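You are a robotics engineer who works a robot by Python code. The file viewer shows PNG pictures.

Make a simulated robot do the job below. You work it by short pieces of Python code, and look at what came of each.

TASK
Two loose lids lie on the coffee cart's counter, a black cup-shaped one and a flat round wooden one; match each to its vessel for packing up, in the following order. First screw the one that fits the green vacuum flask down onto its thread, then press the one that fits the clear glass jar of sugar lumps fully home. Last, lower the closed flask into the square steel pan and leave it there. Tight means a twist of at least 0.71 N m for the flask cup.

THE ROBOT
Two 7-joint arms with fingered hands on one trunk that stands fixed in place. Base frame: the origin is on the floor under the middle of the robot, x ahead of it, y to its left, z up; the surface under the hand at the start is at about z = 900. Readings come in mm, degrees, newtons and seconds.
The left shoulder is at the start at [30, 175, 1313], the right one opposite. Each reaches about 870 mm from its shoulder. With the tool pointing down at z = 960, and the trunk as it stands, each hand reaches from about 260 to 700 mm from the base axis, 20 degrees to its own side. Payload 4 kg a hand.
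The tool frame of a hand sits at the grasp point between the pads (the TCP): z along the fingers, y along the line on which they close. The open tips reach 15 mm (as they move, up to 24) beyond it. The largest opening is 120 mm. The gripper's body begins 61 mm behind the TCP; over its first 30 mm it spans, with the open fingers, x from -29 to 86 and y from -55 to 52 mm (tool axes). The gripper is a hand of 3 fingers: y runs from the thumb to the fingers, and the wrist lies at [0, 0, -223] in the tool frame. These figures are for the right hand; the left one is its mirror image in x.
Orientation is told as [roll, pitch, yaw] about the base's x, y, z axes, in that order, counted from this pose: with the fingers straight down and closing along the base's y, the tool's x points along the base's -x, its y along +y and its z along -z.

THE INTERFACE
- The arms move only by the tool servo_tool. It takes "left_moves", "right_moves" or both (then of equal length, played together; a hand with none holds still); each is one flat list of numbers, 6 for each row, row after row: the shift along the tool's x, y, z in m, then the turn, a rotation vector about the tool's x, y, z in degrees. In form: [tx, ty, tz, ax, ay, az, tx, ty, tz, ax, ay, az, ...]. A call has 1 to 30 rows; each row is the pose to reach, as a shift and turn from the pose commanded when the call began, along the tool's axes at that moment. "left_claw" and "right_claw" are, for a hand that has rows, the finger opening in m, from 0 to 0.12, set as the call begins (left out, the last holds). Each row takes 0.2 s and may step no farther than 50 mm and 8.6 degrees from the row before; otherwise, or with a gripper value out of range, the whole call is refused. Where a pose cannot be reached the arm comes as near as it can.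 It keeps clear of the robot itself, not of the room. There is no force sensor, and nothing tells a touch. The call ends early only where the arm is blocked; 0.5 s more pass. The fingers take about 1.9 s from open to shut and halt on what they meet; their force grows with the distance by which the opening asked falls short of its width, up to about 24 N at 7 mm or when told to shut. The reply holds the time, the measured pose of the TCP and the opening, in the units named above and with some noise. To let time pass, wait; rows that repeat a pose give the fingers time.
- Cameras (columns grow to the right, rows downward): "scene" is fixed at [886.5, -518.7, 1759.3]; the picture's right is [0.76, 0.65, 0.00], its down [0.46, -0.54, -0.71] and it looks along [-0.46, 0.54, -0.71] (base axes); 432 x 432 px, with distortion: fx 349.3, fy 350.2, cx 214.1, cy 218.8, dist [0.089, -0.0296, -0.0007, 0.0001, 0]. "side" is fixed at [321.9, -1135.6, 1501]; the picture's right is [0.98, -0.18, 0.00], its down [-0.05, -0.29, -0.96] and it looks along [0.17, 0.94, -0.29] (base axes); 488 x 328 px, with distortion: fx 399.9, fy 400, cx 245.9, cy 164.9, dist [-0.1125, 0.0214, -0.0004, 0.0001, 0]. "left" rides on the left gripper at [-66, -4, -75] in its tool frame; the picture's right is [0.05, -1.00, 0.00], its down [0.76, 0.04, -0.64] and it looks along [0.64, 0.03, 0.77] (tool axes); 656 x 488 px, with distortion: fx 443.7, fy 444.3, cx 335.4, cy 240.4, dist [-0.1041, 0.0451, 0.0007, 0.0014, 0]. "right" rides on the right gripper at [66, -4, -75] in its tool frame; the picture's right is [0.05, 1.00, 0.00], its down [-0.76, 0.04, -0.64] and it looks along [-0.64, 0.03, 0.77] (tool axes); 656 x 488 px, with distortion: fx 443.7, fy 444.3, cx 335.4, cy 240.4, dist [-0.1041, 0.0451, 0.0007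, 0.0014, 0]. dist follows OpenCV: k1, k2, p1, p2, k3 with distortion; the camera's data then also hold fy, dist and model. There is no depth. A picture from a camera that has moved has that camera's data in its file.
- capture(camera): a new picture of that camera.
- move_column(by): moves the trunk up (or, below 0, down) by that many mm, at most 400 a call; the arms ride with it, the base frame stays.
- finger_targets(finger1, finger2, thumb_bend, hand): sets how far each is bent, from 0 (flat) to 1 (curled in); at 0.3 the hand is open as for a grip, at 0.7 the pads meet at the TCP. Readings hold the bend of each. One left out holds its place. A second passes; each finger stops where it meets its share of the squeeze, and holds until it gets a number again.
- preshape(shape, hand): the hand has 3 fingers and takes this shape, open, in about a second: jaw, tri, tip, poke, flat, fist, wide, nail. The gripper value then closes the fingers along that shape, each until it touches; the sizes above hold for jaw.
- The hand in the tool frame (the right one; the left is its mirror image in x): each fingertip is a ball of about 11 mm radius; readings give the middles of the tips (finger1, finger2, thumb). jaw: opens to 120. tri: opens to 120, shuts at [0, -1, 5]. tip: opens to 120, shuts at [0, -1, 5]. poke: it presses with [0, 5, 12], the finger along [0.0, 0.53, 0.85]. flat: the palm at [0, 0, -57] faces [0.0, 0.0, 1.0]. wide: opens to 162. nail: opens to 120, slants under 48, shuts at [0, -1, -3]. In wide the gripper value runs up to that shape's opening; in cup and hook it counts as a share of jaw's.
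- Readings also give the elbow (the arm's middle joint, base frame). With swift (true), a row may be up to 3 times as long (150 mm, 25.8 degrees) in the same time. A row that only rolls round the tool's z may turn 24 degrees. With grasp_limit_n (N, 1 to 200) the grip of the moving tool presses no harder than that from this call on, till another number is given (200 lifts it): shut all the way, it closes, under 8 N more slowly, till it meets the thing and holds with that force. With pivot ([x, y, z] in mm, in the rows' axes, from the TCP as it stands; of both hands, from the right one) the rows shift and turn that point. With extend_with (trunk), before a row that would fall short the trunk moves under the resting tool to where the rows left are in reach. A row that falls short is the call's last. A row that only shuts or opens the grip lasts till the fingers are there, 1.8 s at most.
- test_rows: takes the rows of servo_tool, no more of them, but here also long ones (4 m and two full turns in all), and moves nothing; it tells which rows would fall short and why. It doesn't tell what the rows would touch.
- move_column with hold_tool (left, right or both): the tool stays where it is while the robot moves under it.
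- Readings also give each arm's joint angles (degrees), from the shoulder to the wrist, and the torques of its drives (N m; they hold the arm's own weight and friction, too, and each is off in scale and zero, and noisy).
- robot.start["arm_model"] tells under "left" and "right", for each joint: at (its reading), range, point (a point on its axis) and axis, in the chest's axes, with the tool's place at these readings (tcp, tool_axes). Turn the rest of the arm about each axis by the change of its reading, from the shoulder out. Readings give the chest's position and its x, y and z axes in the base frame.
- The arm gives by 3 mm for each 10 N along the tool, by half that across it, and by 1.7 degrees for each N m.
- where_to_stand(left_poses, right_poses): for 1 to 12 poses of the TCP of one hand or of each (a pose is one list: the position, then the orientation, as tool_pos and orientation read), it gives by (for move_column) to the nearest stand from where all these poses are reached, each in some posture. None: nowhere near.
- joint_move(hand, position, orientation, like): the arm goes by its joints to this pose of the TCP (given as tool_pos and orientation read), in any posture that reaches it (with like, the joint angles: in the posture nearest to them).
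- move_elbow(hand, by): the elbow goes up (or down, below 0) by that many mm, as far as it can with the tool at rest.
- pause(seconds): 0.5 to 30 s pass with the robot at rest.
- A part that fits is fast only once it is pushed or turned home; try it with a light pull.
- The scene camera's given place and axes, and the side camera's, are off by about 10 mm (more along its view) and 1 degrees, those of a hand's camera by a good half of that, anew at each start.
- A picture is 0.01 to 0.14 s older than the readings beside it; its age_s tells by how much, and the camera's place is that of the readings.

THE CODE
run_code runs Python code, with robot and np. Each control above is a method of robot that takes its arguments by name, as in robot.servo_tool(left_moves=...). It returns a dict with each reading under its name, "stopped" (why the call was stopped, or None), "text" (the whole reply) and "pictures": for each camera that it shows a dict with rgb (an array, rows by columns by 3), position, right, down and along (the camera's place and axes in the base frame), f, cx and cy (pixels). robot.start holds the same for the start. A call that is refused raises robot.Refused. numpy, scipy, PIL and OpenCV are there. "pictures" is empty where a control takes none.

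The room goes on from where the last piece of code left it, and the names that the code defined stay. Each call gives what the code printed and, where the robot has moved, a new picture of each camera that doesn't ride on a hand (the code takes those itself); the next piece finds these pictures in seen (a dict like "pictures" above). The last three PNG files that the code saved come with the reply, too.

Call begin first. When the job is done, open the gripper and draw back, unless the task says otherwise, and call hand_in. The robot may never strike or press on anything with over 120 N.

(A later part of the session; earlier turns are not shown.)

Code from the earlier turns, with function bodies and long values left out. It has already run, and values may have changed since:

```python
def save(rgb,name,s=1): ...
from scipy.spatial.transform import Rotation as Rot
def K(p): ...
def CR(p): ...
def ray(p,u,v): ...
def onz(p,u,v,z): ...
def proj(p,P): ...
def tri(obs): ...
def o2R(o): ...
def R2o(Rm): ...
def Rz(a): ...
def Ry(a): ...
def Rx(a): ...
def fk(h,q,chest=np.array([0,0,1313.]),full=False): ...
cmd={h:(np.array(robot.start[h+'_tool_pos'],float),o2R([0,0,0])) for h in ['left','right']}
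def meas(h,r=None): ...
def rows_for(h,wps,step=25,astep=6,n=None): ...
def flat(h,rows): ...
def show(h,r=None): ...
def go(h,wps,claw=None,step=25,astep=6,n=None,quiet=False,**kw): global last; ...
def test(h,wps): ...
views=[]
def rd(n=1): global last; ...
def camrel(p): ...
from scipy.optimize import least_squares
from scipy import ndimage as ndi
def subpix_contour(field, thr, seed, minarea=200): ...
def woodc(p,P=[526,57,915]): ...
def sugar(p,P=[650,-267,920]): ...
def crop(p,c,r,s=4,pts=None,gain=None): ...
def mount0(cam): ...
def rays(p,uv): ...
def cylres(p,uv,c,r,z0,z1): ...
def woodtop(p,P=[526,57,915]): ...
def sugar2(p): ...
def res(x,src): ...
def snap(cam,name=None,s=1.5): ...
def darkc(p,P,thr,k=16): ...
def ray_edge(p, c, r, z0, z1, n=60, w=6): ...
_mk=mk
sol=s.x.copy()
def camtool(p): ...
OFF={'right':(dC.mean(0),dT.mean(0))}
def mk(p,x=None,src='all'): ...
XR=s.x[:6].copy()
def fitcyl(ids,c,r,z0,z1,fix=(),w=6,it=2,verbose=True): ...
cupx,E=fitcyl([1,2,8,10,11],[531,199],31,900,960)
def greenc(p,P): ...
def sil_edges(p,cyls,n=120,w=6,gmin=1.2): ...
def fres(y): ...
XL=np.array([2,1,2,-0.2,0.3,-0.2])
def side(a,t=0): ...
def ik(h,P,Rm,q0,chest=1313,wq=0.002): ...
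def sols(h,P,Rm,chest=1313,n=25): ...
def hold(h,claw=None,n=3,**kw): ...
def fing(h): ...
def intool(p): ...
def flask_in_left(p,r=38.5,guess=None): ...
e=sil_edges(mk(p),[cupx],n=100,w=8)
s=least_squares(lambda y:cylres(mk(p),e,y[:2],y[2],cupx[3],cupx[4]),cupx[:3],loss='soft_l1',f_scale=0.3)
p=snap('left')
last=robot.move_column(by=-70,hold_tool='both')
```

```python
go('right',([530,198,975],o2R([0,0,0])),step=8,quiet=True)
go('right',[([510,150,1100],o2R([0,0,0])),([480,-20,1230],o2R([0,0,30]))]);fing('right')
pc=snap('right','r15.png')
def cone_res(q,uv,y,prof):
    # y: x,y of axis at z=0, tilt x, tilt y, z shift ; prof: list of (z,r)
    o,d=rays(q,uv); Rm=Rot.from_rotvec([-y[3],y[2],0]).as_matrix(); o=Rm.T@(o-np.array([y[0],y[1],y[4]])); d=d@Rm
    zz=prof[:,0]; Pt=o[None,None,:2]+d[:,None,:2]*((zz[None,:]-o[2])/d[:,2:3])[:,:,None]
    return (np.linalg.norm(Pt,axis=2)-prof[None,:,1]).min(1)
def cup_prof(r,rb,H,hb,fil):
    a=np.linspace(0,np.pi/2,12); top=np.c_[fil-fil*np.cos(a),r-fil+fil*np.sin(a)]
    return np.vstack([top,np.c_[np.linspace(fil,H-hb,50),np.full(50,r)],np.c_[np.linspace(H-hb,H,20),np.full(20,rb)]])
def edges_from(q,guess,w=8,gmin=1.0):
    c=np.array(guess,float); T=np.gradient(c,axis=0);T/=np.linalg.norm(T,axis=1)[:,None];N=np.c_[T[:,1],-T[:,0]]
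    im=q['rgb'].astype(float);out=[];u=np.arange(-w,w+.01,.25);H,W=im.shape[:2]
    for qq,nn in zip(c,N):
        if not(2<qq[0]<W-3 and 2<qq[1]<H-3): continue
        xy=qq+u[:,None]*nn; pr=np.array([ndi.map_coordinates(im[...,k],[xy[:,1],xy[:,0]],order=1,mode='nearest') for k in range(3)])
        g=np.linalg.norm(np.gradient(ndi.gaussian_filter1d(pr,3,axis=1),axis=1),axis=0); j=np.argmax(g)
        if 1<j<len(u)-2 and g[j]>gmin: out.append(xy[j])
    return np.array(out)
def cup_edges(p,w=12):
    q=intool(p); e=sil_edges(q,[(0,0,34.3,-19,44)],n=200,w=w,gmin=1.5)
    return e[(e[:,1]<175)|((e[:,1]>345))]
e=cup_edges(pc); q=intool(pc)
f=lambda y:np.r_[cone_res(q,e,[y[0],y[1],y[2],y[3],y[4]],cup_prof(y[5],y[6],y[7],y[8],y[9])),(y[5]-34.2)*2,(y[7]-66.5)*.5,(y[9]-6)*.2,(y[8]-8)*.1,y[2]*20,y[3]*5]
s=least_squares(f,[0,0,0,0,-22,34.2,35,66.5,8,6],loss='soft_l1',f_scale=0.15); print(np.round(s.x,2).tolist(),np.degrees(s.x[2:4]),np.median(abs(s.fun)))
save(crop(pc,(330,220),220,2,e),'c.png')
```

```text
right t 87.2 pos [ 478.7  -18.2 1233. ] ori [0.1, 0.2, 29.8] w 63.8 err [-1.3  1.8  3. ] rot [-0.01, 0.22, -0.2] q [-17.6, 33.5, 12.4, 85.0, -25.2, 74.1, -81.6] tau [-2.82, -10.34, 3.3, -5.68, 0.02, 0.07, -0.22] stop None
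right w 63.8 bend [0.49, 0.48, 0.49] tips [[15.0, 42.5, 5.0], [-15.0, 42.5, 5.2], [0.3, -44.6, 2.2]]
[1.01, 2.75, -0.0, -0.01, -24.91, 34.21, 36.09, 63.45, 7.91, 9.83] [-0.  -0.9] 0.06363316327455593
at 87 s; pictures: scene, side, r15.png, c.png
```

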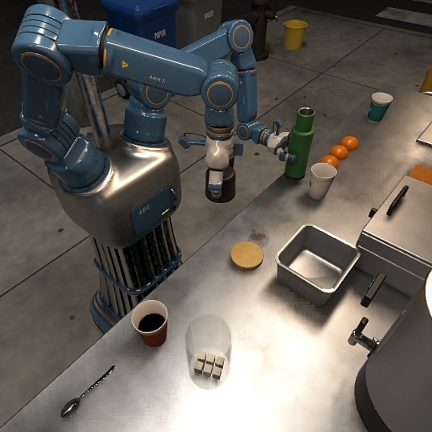

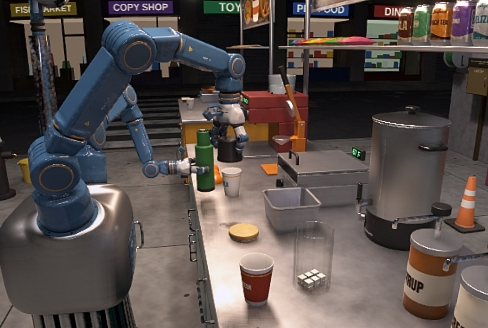

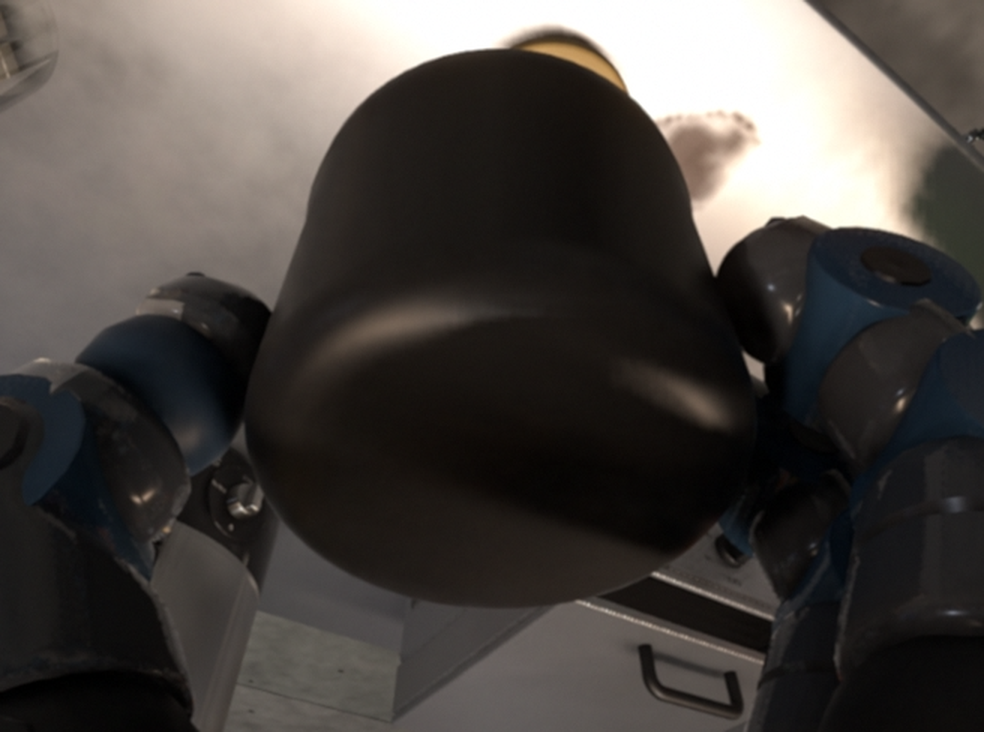

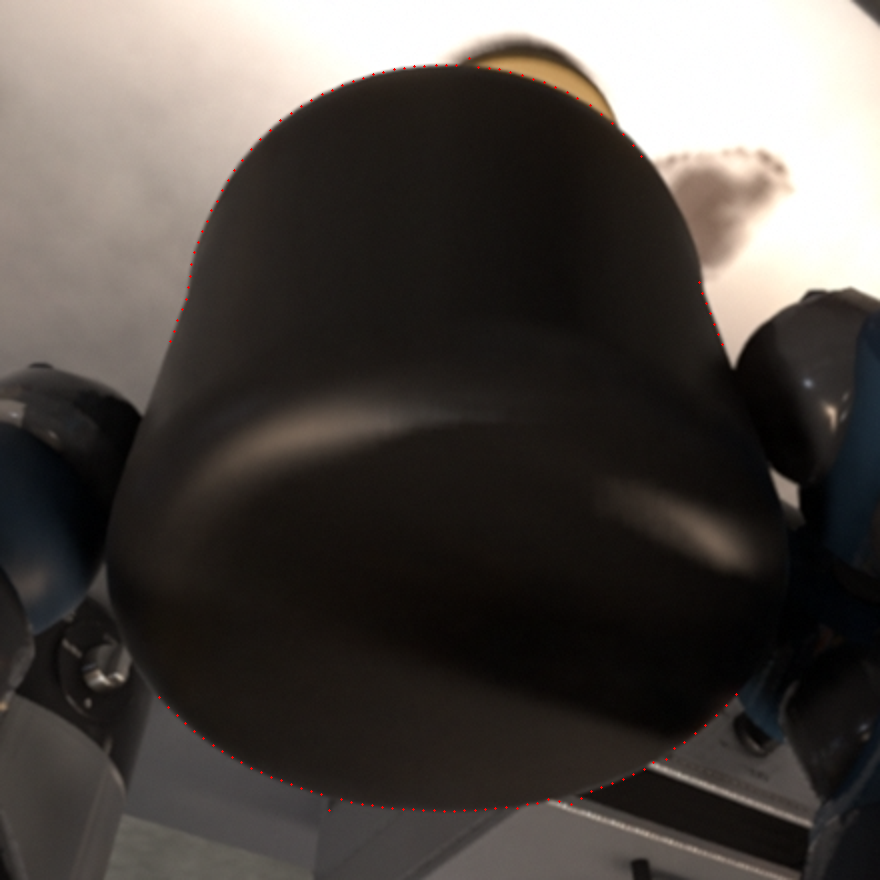

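```python
A_L=-35
Wp=np.array([470,215.])
TL=np.r_[Wp+9*np.array([np.cos(np.radians(A_L)),np.sin(np.radians(A_L))]),1030]
wps=[([438,430,1030],side(0)),([438,330,1030],side(-10)),(TL,side(A_L))]
test('left',wps)
go('left',wps,step=16,astep=4);fing('left')
for z in [1012,1008,1005,1003]:
    go('left',(np.r_[TL[:2],z],side(A_L)),step=5)
p=snap('left'); flask_in_left(p,guess=([(15,200),(325,725)],[(945,15),(703,725)]))
```

```text
every row is in reach
left fingertips at the last pose, as now bent (base frame): [[505.0, 241.0, 1046.0], [506.0, 242.0, 1016.0], [454.0, 170.0, 1030.0]]
left t 91.3 pos [ 477.6  208.  1031.3] ori [-85.2, -89.7, 50.3] w 65.6 err [ 0.2 -1.8  1.3] rot [-0.23, 0.19, 0.1] q [54.5, 56.7, 15.7, 121.7, 100.7, 65.4, -106.4] tau [-4.27, -22.03, 8.86, 0.49, -0.97, 1.41, 0.06] stop None
left w 65.6 bend [0.48, 0.48, 0.48] tips [[-14.7, 43.2, 3.8], [15.0, 44.5, 4.2], [-0.9, -44.9, 2.7]]
left t 93.0 pos [ 476.8  208.9 1012.3] ori [-82.0, -89.7, 47.1] w 65.6 err [-0.6 -0.9  0.3] rot [-0.22, 0.2, 0.1] q [54.7, 59.8, 14.7, 119.3, 99.6, 65.9, -106.9] tau [-4.21, -22.03, 8.74, 1.42, -0.87, 1.44, -0.02] stop None
left t 93.6 pos [ 478.2  210.2 1008.1] ori [-85.1, -89.6, 50.3] w 65.6 err [0.8 0.4 0.1] rot [-0.31, 0.26, 0.2] q [54.6, 60.5, 14.6, 118.7, 99.4, 66.0, -106.9] tau [-4.45, -21.25, 8.89, 1.24, -0.75, 1.47, -0.03] stop None
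left t 94.0 pos [ 477.4  208.7 1005.8] ori [-92.3, -89.7, 57.4] w 65.6 err [ 0.  -1.1  0.8] rot [-0.25, 0.16, 0.1] q [54.6, 61.1, 14.5, 118.4, 99.3, 66.1, -107.1] tau [-4.0, -21.17, 8.02, 0.87, -0.67, 1.27, -0.02] stop None
left t 94.3 pos [ 477.5  208.8 1005.5] ori [-93.5, -89.7, 58.7] w 65.6 err [ 0.1 -1.   2.5] rot [-0.26, 0.16, 0.2] q [54.6, 61.2, 14.4, 118.3, 99.3, 66.1, -107.1] tau [-4.2, -19.85, 7.95, 0.58, -0.43, 0.97, -0.03] stop None
y,z [ 1.8 -9.7] tilt deg [-0.6 -0.2] res 0.04 69
at 94 s; pictures: scene, side
```

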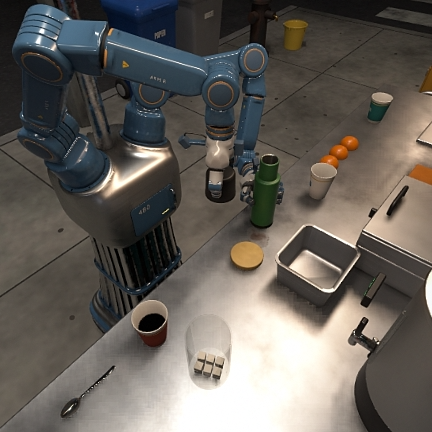

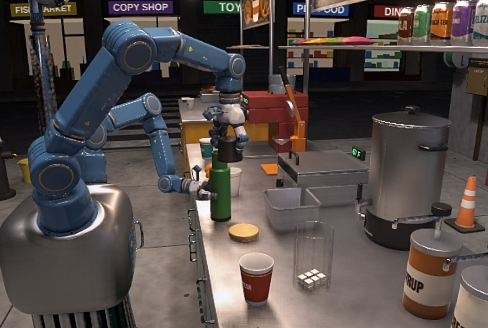

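```python
ids=[]
def viewW(yaw,sg,name,z=1255,d=95):
    yt=Rz(yaw)@[0,1,0]; P=np.r_[Wp-sg*d*yt[:2],z]
    go('right',(P,o2R([0,0,yaw]))); p=snap('right',name,1); ids.append(p['id']); return p
viewW(0,1,None); viewW(-45,1,None); viewW(90,-1,None); viewW(130,-1,None)
save(np.vstack([np.hstack([views[i]['rgb'] for i in ids[:2]]),np.hstack([views[i]['rgb'] for i in ids[2:]])]),'c.png')
print(ids)
```

```text
right t 96.0 pos [ 469.4  120.6 1259.8] ori [0.0, 0.2, 0.3] w 63.8 err [-0.6  0.6  4.8] rot [-0.0, 0.2, 0.3] q [-35.0, 47.2, 8.4, 63.9, -21.1, 83.6, -43.8] tau [-2.33, -12.49, 3.36, -5.68, 0.05, -0.04, -0.2] stop None
right t 97.9 pos [ 401.2  148.2 1257.6] ori [-0.1, 0.0, -45.0] w 63.8 err [-1.6  0.4  2.6] rot [-0.07, 0.07, 0.0] q [-46.0, 41.5, 0.0, 76.8, -14.1, 76.8, 6.0] tau [-1.9, -10.84, 2.78, -5.79, 0.12, -0.06, -0.19] stop None
right t 102.9 pos [ 376.5  213.1 1257.7] ori [0.0, -0.2, 90.1] w 63.8 err [ 1.5 -1.9  2.7] rot [0.2, 0.0, 0.1] q [-36.8, 51.7, 29.5, 67.5, -32.9, 85.1, -111.7] tau [-2.14, -12.07, 4.69, -5.38, 0.03, 0.0, -0.19] stop None
right t 104.7 pos [ 397.9  153.2 1258.7] ori [0.1, -0.2, 130.1] w 63.8 err [ 0.7 -0.7  3.7] rot [0.09, 0.21, 0.1] q [-24.6, 47.0, 38.0, 76.7, -37.5, 84.6, -152.6] tau [-2.41, -11.56, 5.27, -5.33, 0.06, 0.08, -0.23] stop None
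[25, 26, 27, 28]
at 105 s; pictures: scene, side, c.png
```

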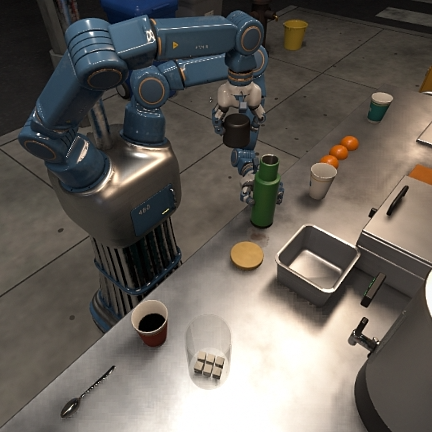

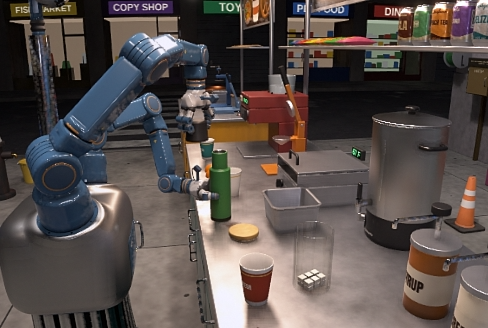

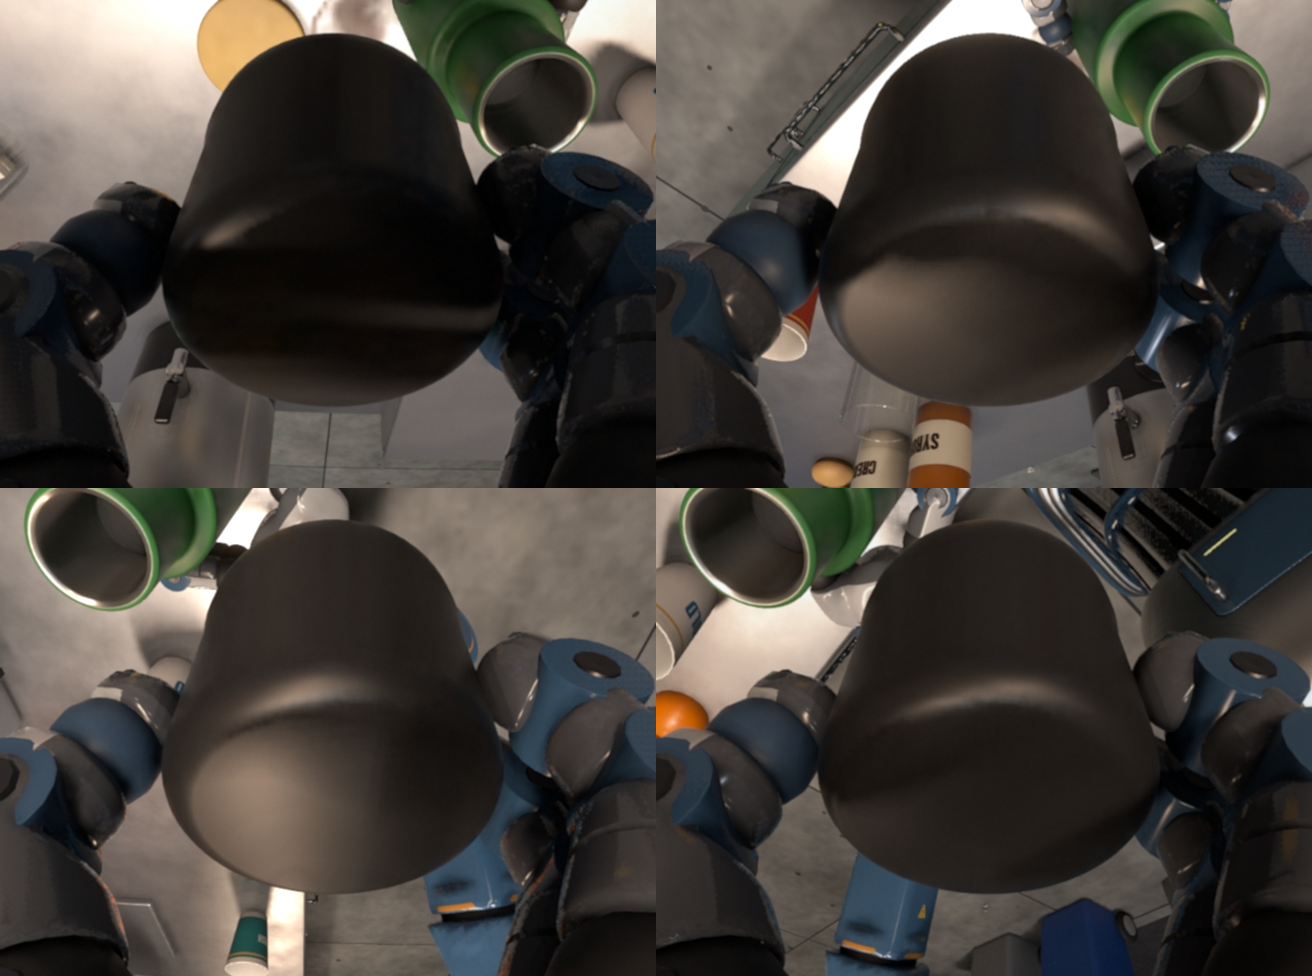

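```python
def mk(p,x=None,src='avg'):
    if x is None: x=XR if p['cam']=='right' else XL
    if src!='avg': return _mk(p,x,src)
    P,Rm=camtool(p);oc,ot=OFF[p['cam']]
    q=dict(p); q['avg']=((P-(oc-ot)+p['tool'][0])/2,Rot.from_matrix([Rm,p['tool'][1],p['cmd'][1]]).mean().as_matrix()); return _mk(q,x,'avg')
def rim_pts(p,cpx,z=1155):
    q=mk(p); c=onz(q,*cpx,z); im=p['rgb'].astype(float); f=(im[...,1]-im[...,0])/(im.sum(2)+40); out=[]
    for it in range(2):
        out=[]
        for a in np.linspace(0,2*np.pi,72,endpoint=False):
            rr=np.arange(19,30,.1); uv=proj(q,np.c_[c[0]+rr*np.cos(a),c[1]+rr*np.sin(a),np.full(len(rr),z)])
            if uv[:,1].min()<1: continue
            v=ndi.gaussian_filter1d(ndi.map_coordinates(f,[uv[:,1],uv[:,0]],order=1),2); g=np.gradient(v); j=np.argmax(g)
            if 3<j<len(rr)-4 and v[j:].max()>0.05 and g[j]>0.003: out.append(uv[j])
        out=np.array(out); s=least_squares(lambda y:cylres(q,out,y[:2],y[2],z,z-.01),[c[0],c[1],25],loss='soft_l1',f_scale=0.2); c=np.r_[s.x[:2],z]
    print(p['id'],s.x,len(out),np.median(abs(s.fun)).round(2)); return out[abs(s.fun)<0.8]
RP={i:rim_pts(views[i],c) for i,c in zip(ids,[(534,104),(550,103),(88,54),(88,51)])}
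def res2(x,src,full=False):
    r=[res(x[:23],src)]
    for i,c in RP.items(): r.append(cylres(mk(views[i],x[:6],src),c,x[23:25],x[25],x[26],x[26]-.01)*0.25)
    q=dict(pc); q['cmd']=(np.zeros(3),np.eye(3)); q=_mk(q,x[:6],'cmd')
    r.append(cone_res(q,e,[x[27],x[28],0,x[29],x[30]],cup_prof(34.2,x[31],x[32],8,x[33]))*0.3)
    r.append([x[27]/0.7,(x[28]-0.0)/0.7,x[29]/0.02])
    return np.concatenate(r)
x00=np.r_[sol[:23],470,215,25,1155,0,0,0,-22,36,64,9]
for src in ['avg','tool','cam']:
    s=least_squares(res2,x00,args=(src,),loss='soft_l1',f_scale=0.6); print(src,round(s.cost,1),np.round(s.x[:11],2).tolist(),np.round(s.x[23:],2).tolist())
    if src=='avg': sol2=s.x.copy()
XR=sol2[:6].copy()
for i,c in RP.items():
    s=least_squares(lambda y:cylres(mk(views[i]),c,y[:2],y[2],sol2[26],sol2[26]-.01),[470,215,25]); print(i,s.x,camtool(views[i])[0]-views[i]['cmd'][0],views[i]['tool'][0]-views[i]['cmd'][0])
save(np.hstack([crop(views[i],RP[i].mean(0),75,3,RP[i]) for i in RP]),'c.png')
```

```text
25 [475.9 211.6  25.6] 54 0.08
26 [475.3 211.7  25.6] 45 0.09
27 [474.8 210.1  25.6] 39 0.06
28 [475.9 211.3  25.8] 38 0.06
avg 10.0 [1.44, 2.72, -0.48, 0.05, -0.57, -0.11, 530.78, 49.62, 49.05, 926.68, 931.48] [476.1, 211.43, 25.72, 1153.31, 0.07, 0.73, 0.02, -23.34, 36.57, 63.32, 8.87]
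tool 15.1 [0.76, 2.28, -2.43, -0.09, -0.42, -0.13, 531.04, 50.11, 49.17, 927.87, 931.47] [475.83, 211.17, 25.68, 1155.32, 0.05, 0.63, 0.01, -25.56, 36.3, 63.36, 9.35]
cam 14.1 [1.6, 3.18, 1.15, 0.18, -0.62, -0.03, 528.97, 47.39, 48.83, 926.66, 931.48] [474.21, 210.0, 25.61, 1153.09, 0.07, 0.85, 0.02, -21.69, 36.61, 63.3, 8.75]
25 [476.5 211.6  25.7] [-2.6 -0.5  6.5] [-0.6  0.6  4.8]
26 [475.8 211.3  25.7] [-2.1 -0.4  2.6] [-1.6  0.4  2.6]
27 [475.6 210.6  25.6] [ 0.3 -1.5  3.8] [ 1.5 -1.9  2.7]
28 [476.1 212.2  25.9] [-1.1 -3.1  3.4] [ 0.7 -0.7  3.7]
at 105 s; pictures: c.png
```

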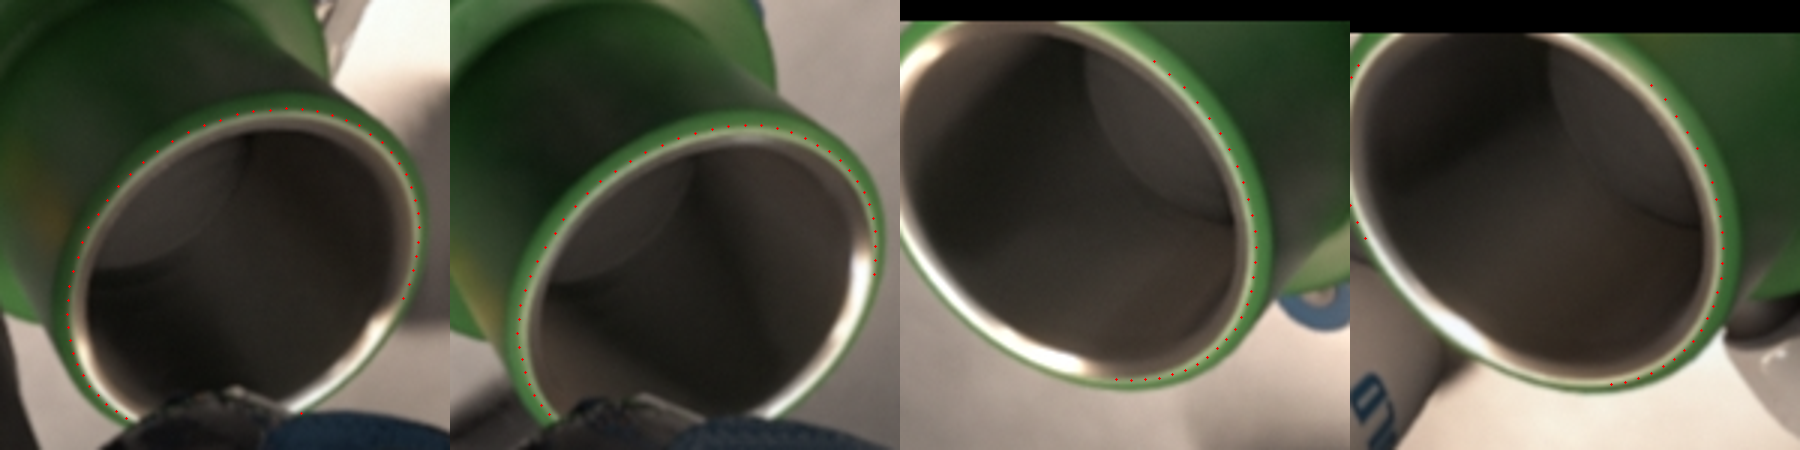

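```python
RIM=np.array([476.0,211.4]); YAW=130
def est(h):
    p=snap(h); oc,ot=OFF[h]; return (camtool(p)[0]-(oc-ot)+p['tool'][0])/2,p
def fkpos(h): return fk(h,last[h+'_joint angles'],np.array(last['chest position']))[0]
cupoff=np.array([0.4,1.3,0])
tgt=RIM-(o2R([0,0,YAW])@cupoff)[:2]; print('tgt',tgt)
wps=[([tgt[0]-1,tgt[1]+1,1240],o2R([0,0,YAW]))]
test('right',wps+[([tgt[0],tgt[1],1130],o2R([0,0,YAW])),([tgt[0],tgt[1],1130],o2R([0,0,0])),([tgt[0],tgt[1],1130],o2R([0,0,-100])),([tgt[0],tgt[1],1130],o2R([0,0,-185]))])
go('right',wps,step=15)
E=[]
for z in [1228,1218,1208]:
    go('right',([tgt[0]-1,tgt[1]+1,z],o2R([0,0,YAW])),step=6); P,p=est('right'); E.append(P-cmd['right'][0]); print(P,fkpos('right'),last['chest position'])
print(np.mean(E,0))
save(p['rgb'],'r.png',1.5)
a=robot.capture(camera='side')['pictures']['side'];b=robot.capture(camera='scene')['pictures']['scene']
save(np.hstack([crop(a,(220,150),45,8),crop(b,(268,160),45,8)]),'c.png')
```

```text
tgt [476.7 212.5]
right hand would fall short: row 4, 5 (row 4: joint 7 at its end (1 is at the shoulder); short by 1.0 mm and 108.0 degrees; another posture of the arm reaches the last pose; with extend_with the robot looks for a place from which the rows are in reach)
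right fingertips at the last pose, as now bent (base frame): [[490.0, 169.0, 1128.0], [459.0, 171.0, 1128.0], [481.0, 256.0, 1130.0]]
right t 106.6 pos [ 476.   213.1 1241.6] ori [0.2, -0.2, 130.0] w 63.8 err [ 0.3 -0.4  1.6] rot [0.02, 0.28, 0.0] q [-35.1, 68.4, 33.4, 36.2, -42.6, 97.2, -165.5] tau [-2.43, -14.52, 3.45, -4.06, -0.02, -0.02, -0.12] stop None
right t 107.4 pos [ 476.7  212.4 1229.5] ori [0.2, -0.2, 130.0] w 63.8 err [ 1.  -1.1  1.5] rot [0.02, 0.28, 0.0] q [-34.1, 68.1, 33.3, 39.0, -42.6, 95.1, -164.6] tau [-2.85, -14.61, 4.26, -4.5, 0.13, 0.09, -0.16] stop None
[ 476.2  212.1 1230. ] [ 476.2  211.2 1232.4] [0.7, -0.9, 1243.7]
right t 108.6 pos [ 476.4  213.  1220.6] ori [0.1, -0.2, 130.0] w 63.8 err [ 0.7 -0.5  2.6] rot [0.09, 0.21, 0.0] q [-33.3, 67.9, 33.2, 41.6, -42.5, 93.2, -163.7] tau [-3.21, -14.15, 4.13, -4.67, 0.01, 0.12, -0.26] stop None
[ 476.5  212.9 1219.9] [ 475.6  211.7 1221.9] [0.8, -0.9, 1243.7]
right t 109.4 pos [ 476.1  212.2 1211.3] ori [0.1, -0.2, 130.0] w 63.8 err [ 0.4 -1.3  3.3] rot [0.09, 0.21, 0.0] q [-32.5, 67.8, 33.1, 43.9, -42.6, 91.5, -163.0] tau [-2.68, -14.16, 4.65, -4.25, 0.13, -0.05, -0.18] stop None
[ 476.2  212.  1211. ] [ 475.7  211.1 1211.5] [0.8, -0.8, 1243.7]
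[ 0.5 -1.2  2.3]
at 109 s; pictures: scene, side, r.png, c.png
```

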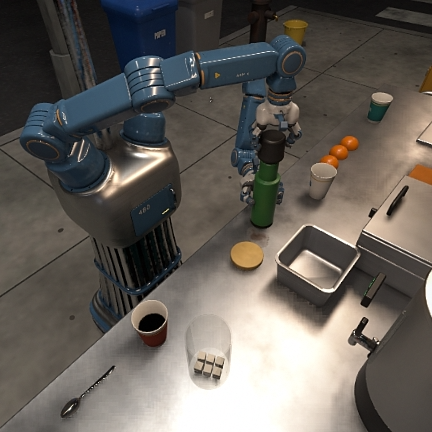

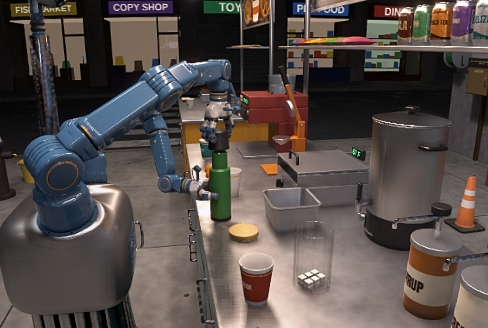

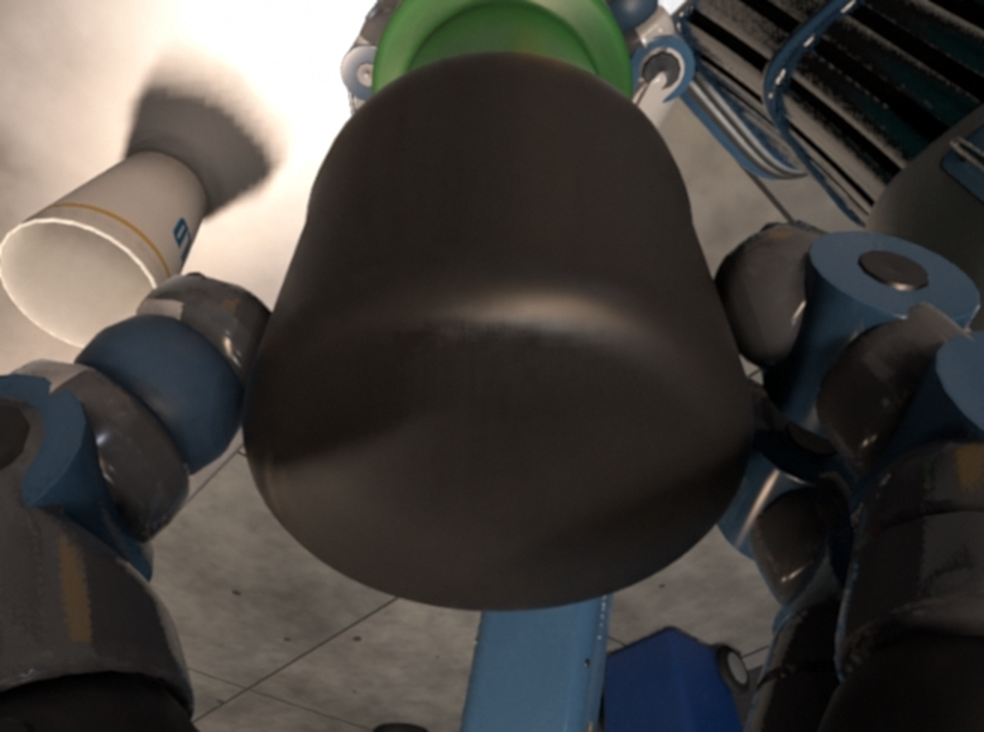

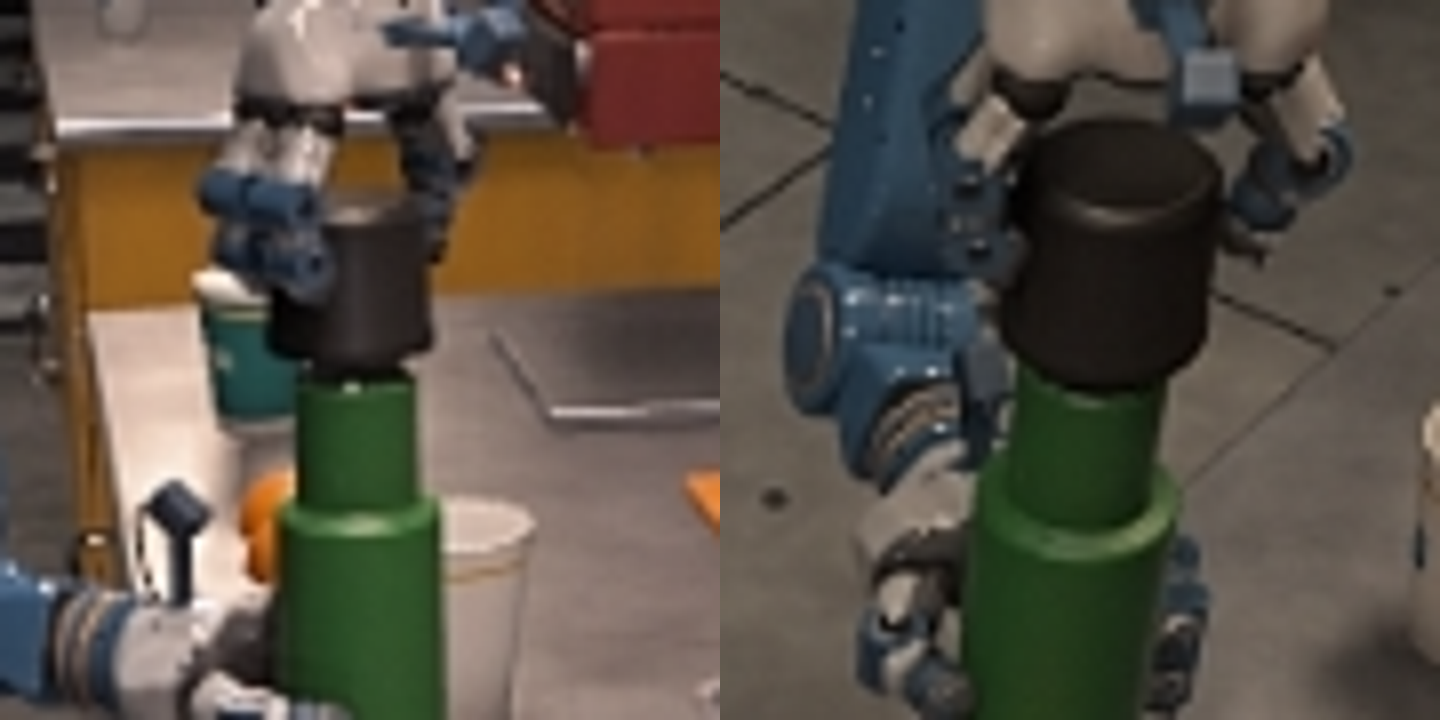

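```python
print([(p['id'],p['cam']) for p in views[18:]])
def cup_edges(p,w=12,allside=False):
    q=intool(p); e=sil_edges(q,[(0.3,1.3,34.2,-19,41)],n=260,w=w,gmin=1.5)
    return e if allside else e[(e[:,1]<178)|((e[:,1]>352))]
p13=[p for p in views if p['cam']=='right' and abs(p['cmd'][0][2]-943)<1][0]
q=intool(p13); e0=cup_edges(p13,14,True)
f=lambda y:np.r_[cone_res(q,e0,[y[0],y[1],0,0,y[2]],cup_prof(y[3],y[4],y[5],y[6],y[7])),(y[3]-34.2)*3,(y[6]-8)*.1]
s=least_squares(f,[0,0,-22,34.2,36,64,8,8],loss='soft_l1',f_scale=0.1); print('level',np.round(s.x,2).tolist(),np.median(abs(s.fun))); CP=s.x[3:].copy()
def cuppose(p,verbose=True):
    q=intool(p); e=cup_edges(p)
    s=least_squares(lambda y:cone_res(q,e,y,cup_prof(*CP)),[0,0,0,0,-22],loss='soft_l1',f_scale=0.1)
    y=s.x; print(p['id'],'top',np.round([y[0],y[1],y[4]],1),'tilt',np.degrees(y[2:4]),'bottom',np.round([y[0]+y[2]*CP[2],y[1]+y[3]*CP[2],y[4]+CP[2]],1),np.median(abs(s.fun)).round(2)); return y
for p in views[p13['id']:]:
    if p['cam']=='right': cuppose(p)
```

```text
[(18, 'left'), (19, 'right'), (20, 'left'), (21, 'right'), (22, 'right'), (23, 'right'), (24, 'left'), (25, 'right'), (26, 'right'), (27, 'right'), (28, 'right'), (29, 'right'), (30, 'right'), (31, 'right')]
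level [-0.18, 0.96, -22.63, 34.19, 37.0, 64.12, 7.34, 9.07] 0.07790687400910201
21 top [  1.2   1.3 -22.7] tilt [-1.4 -0.4] bottom [-0.4  0.9 41.4] 0.07
22 top [  1.6   2.  -23.2] tilt [-1.9 -0.5] bottom [-0.5  1.5 41. ] 0.11
23 top [  1.8   2.1 -23.3] tilt [-2.4 -0.5] bottom [-0.9  1.5 40.9] 0.1
25 top [  1.9   1.9 -23.3] tilt [-2.7 -0.4] bottom [-1.1  1.4 40.8] 0.07
26 top [  1.5   1.8 -23.3] tilt [-2.3 -0.3] bottom [-1.1  1.5 40.8] 0.1
27 top [  1.6   1.8 -23.4] tilt [-1.9 -0.3] bottom [-0.6  1.5 40.8] 0.1
28 top [  3.6   0.8 -23.5] tilt [-3.9  0.7] bottom [-0.8  1.6 40.6] 0.15
29 top [ -1.1   1.6 -23.2] tilt [ 0.6 -0.2] bottom [-0.4  1.4 40.9] 0.06
30 top [ -1.5   1.6 -23.2] tilt [ 0.4 -0.1] bottom [-1.1  1.5 40.9] 0.06
31 top [ -1.5   1.6 -23.2] tilt [ 0.4 -0.1] bottom [-1.1  1.4 40.9] 0.05
at 109 s; pictures: none, as the robot has not moved
```

```python
CX=np.array([477.0,212.9])
def jac(h,q):
    P,Rm,pts,ax=fk(h,q,np.array(last['chest position']),True)
    return np.vstack([np.cross(ax,(P-pts)/1000).T,ax.T])
def wrench(h,tau0):
    J=jac(h,last[h+'_joint angles']); d=np.array(last[h+'_joint torques'])-tau0
    w=1/np.array([.3,.4,.3,.3,.08,.08,.03]); return np.linalg.lstsq(J.T*w[:,None],d*w,rcond=None)[0]
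def stepdown(h,xy,zs,Rm,lim=2.5,base=2.5,tau0=None):
    for z in zs:
        go(h,([xy[0],xy[1],z],Rm),step=3,quiet=True); P,Rr=meas(h); f=fkpos(h)
        print(round(z,1),'err',P-cmd[h][0],'fk',f-cmd[h][0],'rot',np.round(Rot.from_matrix(Rr@Rm.T).as_rotvec(degrees=True),1),'tau',last[h+'_joint torques'],'F',wrench(h,tau0)[:3] if tau0 is not None else '','L',last['left_tool_pos'])
        if (f[2]+P[2])/2-z>base+lim: print('contact'); return True
    return False
tau0=np.array(last['right_joint torques'])
stepdown('right',CX,[1202,1197,1193,1189,1185,1180,1175,1170],o2R([0,0,YAW]),base=3,tau0=tau0)
p=snap('right','r.png');cuppose(p)
```

```text
1202 err [0.2 0.7 2.9] fk [-0.5 -1.2  4.8] rot [0.  0.3 0. ] tau [-2.88, -13.84, 4.21, -4.41, 0.03, 0.01, -0.2] F [3.3 3.2 0.8] L [477.8, 208.8, 1005.5]
1197 err [0.5 0.  4.2] fk [-0.3 -1.   4.6] rot [0.1 0.2 0. ] tau [-2.87, -14.35, 4.55, -4.22, 0.1, -0.01, -0.16] F [-0.5 -0.2  0.2] L [477.8, 208.7, 1005.6]
1193 err [ 0.  -0.4  4.4] fk [-0.3 -0.9  5.5] rot [0.  0.3 0. ] tau [-2.69, -13.07, 3.46, -3.97, -0.09, 0.08, -0.26] F [ 3.1  2.7 -1. ] L [477.8, 208.7, 1005.5]
1189 err [-0.4  0.5  7.6] fk [-1.4 -1.5  6.2] rot [-0.1  0.4 -0.1] tau [-1.37, -11.74, 2.67, -2.77, -0.2, 0.09, -0.28] F [-2.8 -4.5 -6.6] L [477.8, 208.3, 1005.6]
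contact
32 top [ -3.8   1.1 -23.6] tilt [4.5 0.5] bottom [ 1.2  1.7 40.5] 0.07
at 113 s; pictures: scene, side, r.png
```

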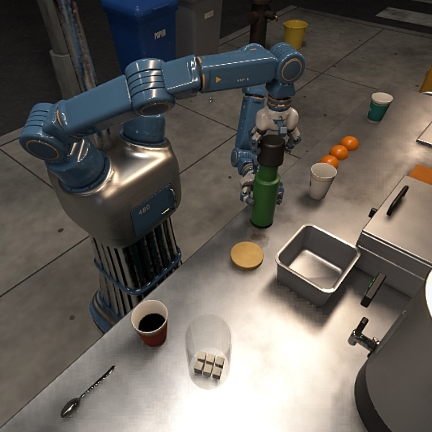

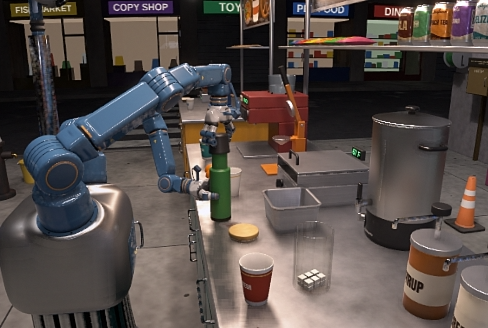

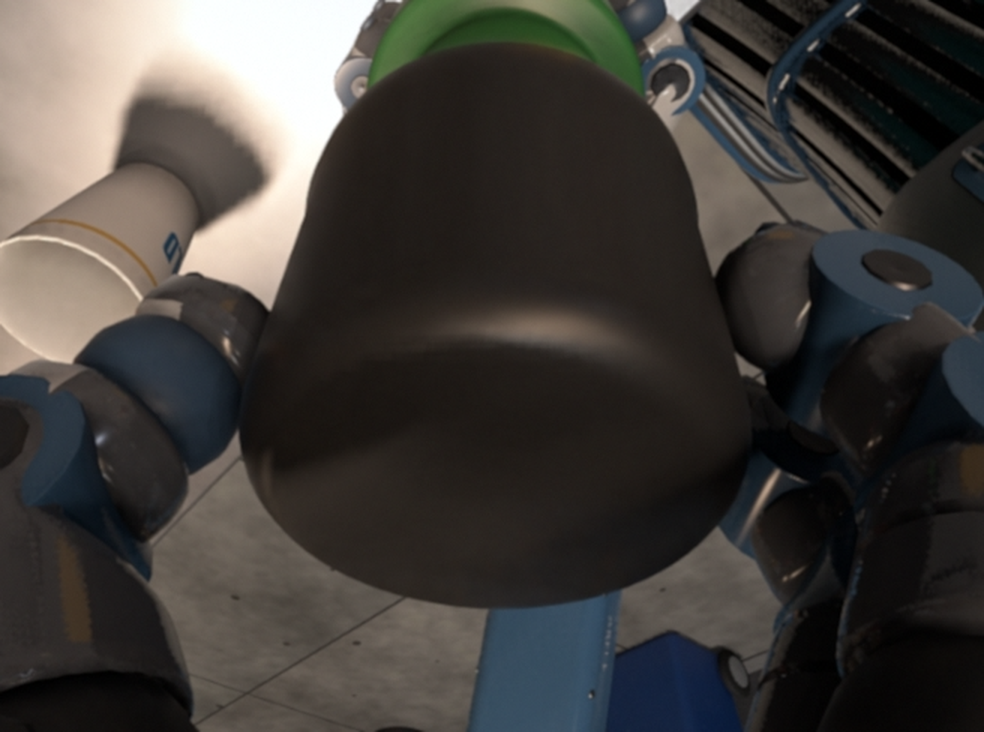

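```python
def zoomW(name='c.png',c1=(220,150),c2=(268,160),r=36,s=10,n=4):
    a=robot.capture(camera='side')['pictures']['side'];b=robot.capture(camera='scene')['pictures']['scene']
    a=dict(a);b=dict(b)
    a['rgb']=np.mean([a['rgb']]+[robot.capture(camera='side')['pictures']['side']['rgb'] for i in range(n-1)],0).astype(np.uint8)
    b['rgb']=np.mean([b['rgb']]+[robot.capture(camera='scene')['pictures']['scene']['rgb'] for i in range(n-1)],0).astype(np.uint8)
    save(np.hstack([crop(a,c1,r,s),crop(b,c2,r,s)]),name); return a,b
zoomW()
def circ(q,c,r,z,n=90):
    a=np.linspace(0,2*np.pi,n,endpoint=False); return proj(q,np.c_[c[0]+r*np.cos(a),c[1]+r*np.sin(a),np.full(n,z)])
ims=[]
for i,c in [(25,(490,90)),(26,(500,90)),(31,(335,90)),(32,(335,90))]:
    q=mk(views[i]); pts=np.vstack([circ(q,RIM,38.5,1093),circ(q,RIM,27.8,1100),circ(q,RIM,27.8,1152)])
    ims.append(crop(q,c,120,3,pts))
save(np.vstack([np.hstack(ims[:2])[80:],np.hstack(ims[2:])[80:450]]),'d.png')
```

```text
at 113 s; pictures: c.png, d.png
```

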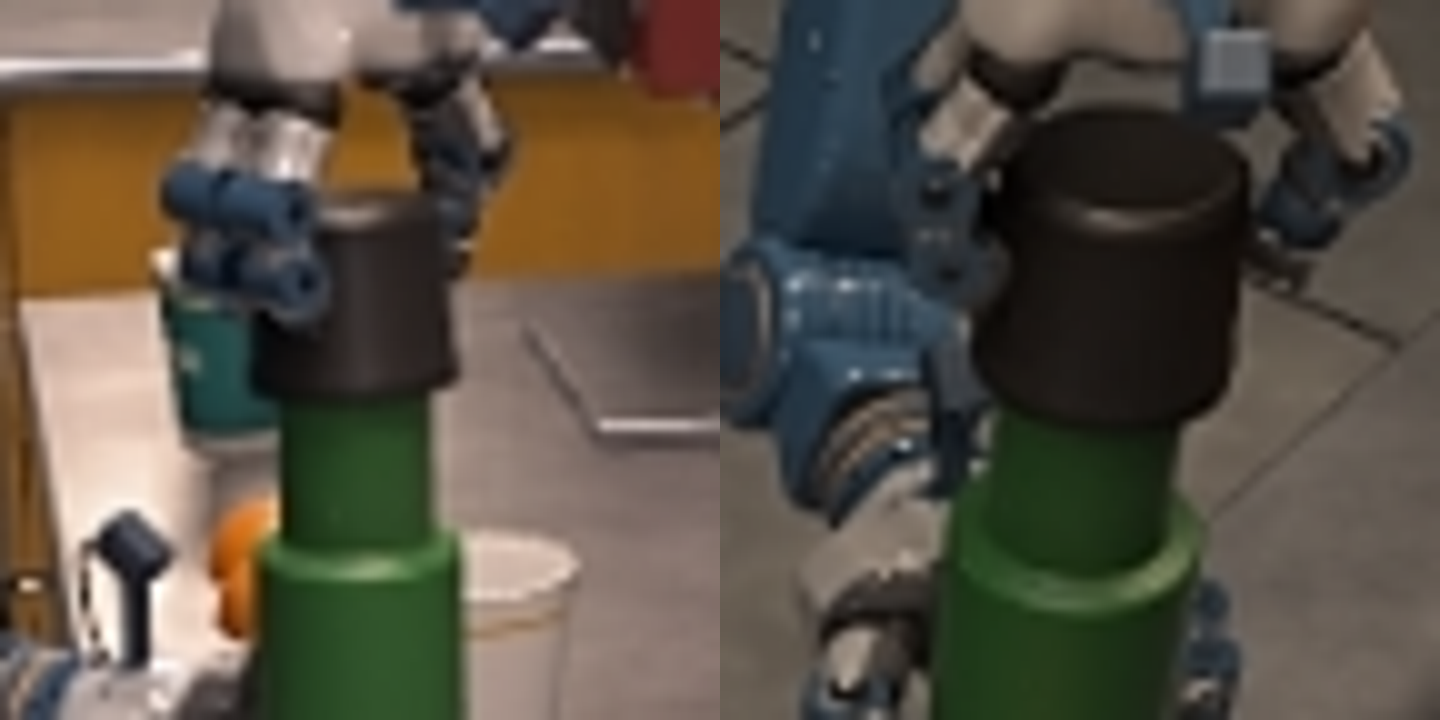

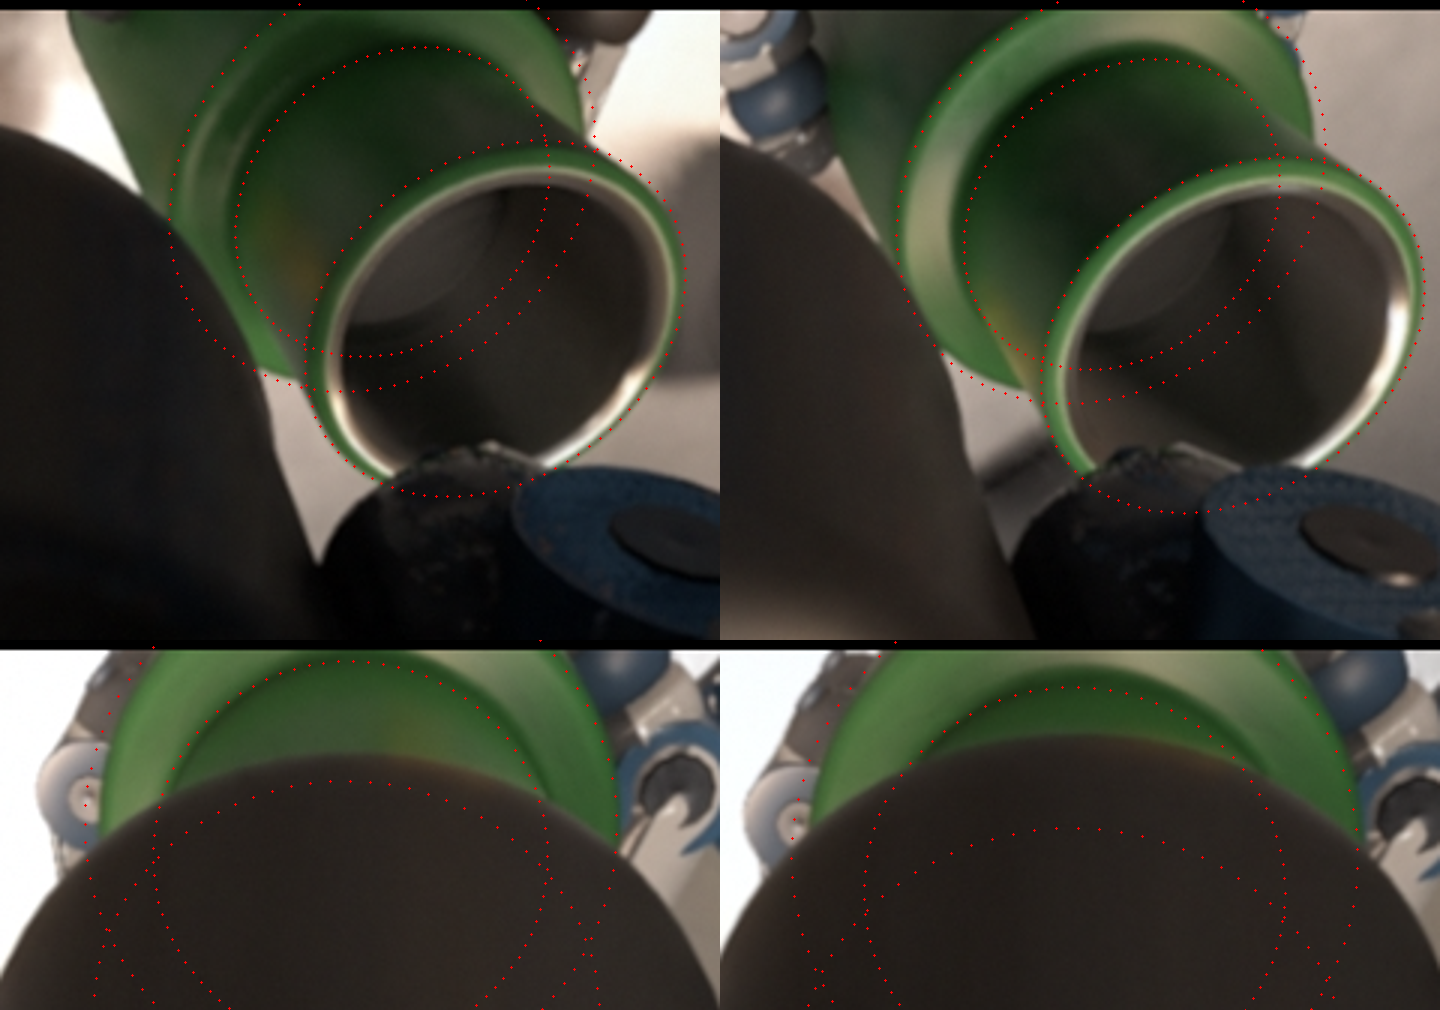

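```python
go('right',([CX[0],CX[1],1199],o2R([0,0,YAW])),step=3)
p=snap('right');cuppose(p)
def circ_edges(p,c,r,z,mode,w=3.5,mask=None):
    q=mk(p); im=p['rgb'].astype(float); out=[]; gr=(im[...,1]-im[...,0])/(im.sum(2)+40); br=im[...,1]
    for a in np.linspace(0,2*np.pi,180,endpoint=False):
        rr=np.arange(r-w,r+w,.1); uv=proj(q,np.c_[c[0]+rr*np.cos(a),c[1]+rr*np.sin(a),np.full(len(rr),z)])
        if uv[:,1].min()<1: continue
        G=ndi.gaussian_filter1d(ndi.map_coordinates(gr,[uv[:,1],uv[:,0]],order=1),2); B=ndi.gaussian_filter1d(ndi.map_coordinates(br,[uv[:,1],uv[:,0]],order=1),2)
        u=np.array([np.cos(a),np.sin(a)]); v=q['position'][:2]-c; cs=u@v/np.linalg.norm(v)
        if mode=='base':
            g=np.gradient(B); j=np.argmax(g)
            if cs>0.3 and 3<j<len(rr)-4 and G[j]>0.03 and G[max(0,j-8)]>0.03 and g[j]>0.8: out.append(uv[j])
        else:
            g=-np.gradient(G); j=np.argmax(g)
            if 3<j<len(rr)-4 and G[:j].max()>0.06 and G[-1]<0.02 and B[-1]>70 and cs<0.45: out.append(uv[j])
    return np.array(out).reshape(-1,2)
VI=[25,26,27,28,29,30,31,32,33]
BE={i:circ_edges(views[i],np.array([475.5,211]),27.5,1093,'base') for i in VI}
SE={i:circ_edges(views[i],np.array([475.5,211]),38,1088,'sh') for i in VI}
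print({i:(len(BE[i]),len(SE[i])) for i in VI})
def f(y): return np.concatenate([cylres(mk(views[i]),BE[i],y[:2],y[2],y[3],y[3]-.01) for i in VI if len(BE[i])]+[cylres(mk(views[i]),SE[i],y[:2],y[4],y[5],1000) for i in VI if len(SE[i])])
s=least_squares(f,[475,211,27.5,1093,38,1088],loss='soft_l1',f_scale=.3); Y=s.x; print(Y,np.median(abs(s.fun)))
for i in VI:
    if len(BE[i])>10:
        g=lambda y:np.concatenate([cylres(mk(views[i]),BE[i],y[:2],Y[2],Y[3],Y[3]-.01)]+([cylres(mk(views[i]),SE[i],y[:2],Y[4],Y[5],1000)] if len(SE[i]) else []))
        s=least_squares(g,Y[:2],loss='soft_l1',f_scale=.2); P,Rm=mk(views[i])['avg']; print(i,s.x,'in tool',Rm.T@(np.r_[s.x,Y[3]]-P),np.median(abs(s.fun)).round(2))
ims=[crop(views[i],c,120,3,np.vstack([BE[i],SE[i]])) for i,c in [(25,(490,90)),(26,(500,90)),(31,(335,90)),(33,(335,90))]]
save(np.vstack([np.hstack(ims[:2])[80:],np.hstack(ims[2:])[80:450]]),'d.png')
```

```text
right t 114.2 pos [ 476.2  212.4 1202.2] ori [0.3, -0.3, 130.0] w 63.7 err [-0.8 -0.5  3.2] rot [0.04, 0.42, 0.0] q [-32.1, 68.0, 32.9, 44.9, -42.6, 90.3, -162.7] tau [-3.12, -13.92, 3.82, -4.84, 0.03, 0.12, -0.23] stop None
33 top [ -1.6   1.2 -23.5] tilt [1.4 0.3] bottom [-0.1  1.6 40.6] 0.07
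{25: (50, 17), 26: (71, 31), 27: (31, 11), 28: (28, 3), 29: (33, 18), 30: (36, 20), 31: (40, 20), 32: (35, 10), 33: (37, 13)}
[ 475.   210.8   28.4 1096.7   38.  1090.5] 0.4368604906762954
25 [476.  210.8] in tool [ -7.4  90.  163.7] 0.22
26 [474.1 211.2] in tool [ -6.9  95.6 160.6] 0.16
27 [475.3 210.9] in tool [  3.5 -98.5 161.4] 0.2
28 [476.3 210.8] in tool [  6.5 -97.8 161.4] 0.27
29 [474.9 210.4] in tool [  0.7   1.8 133.4] 0.13
30 [475.2 211.3] in tool [  0.7   1.9 123.3] 0.16
31 [475.  210.3] in tool [  0.8   1.8 114.3] 0.2
32 [475.  209.7] in tool [ 1.5  2.9 99.8] 0.32
33 [474. 211.] in tool [  0.1   2.6 105.3] 0.2
at 114 s; pictures: scene, side, d.png
```

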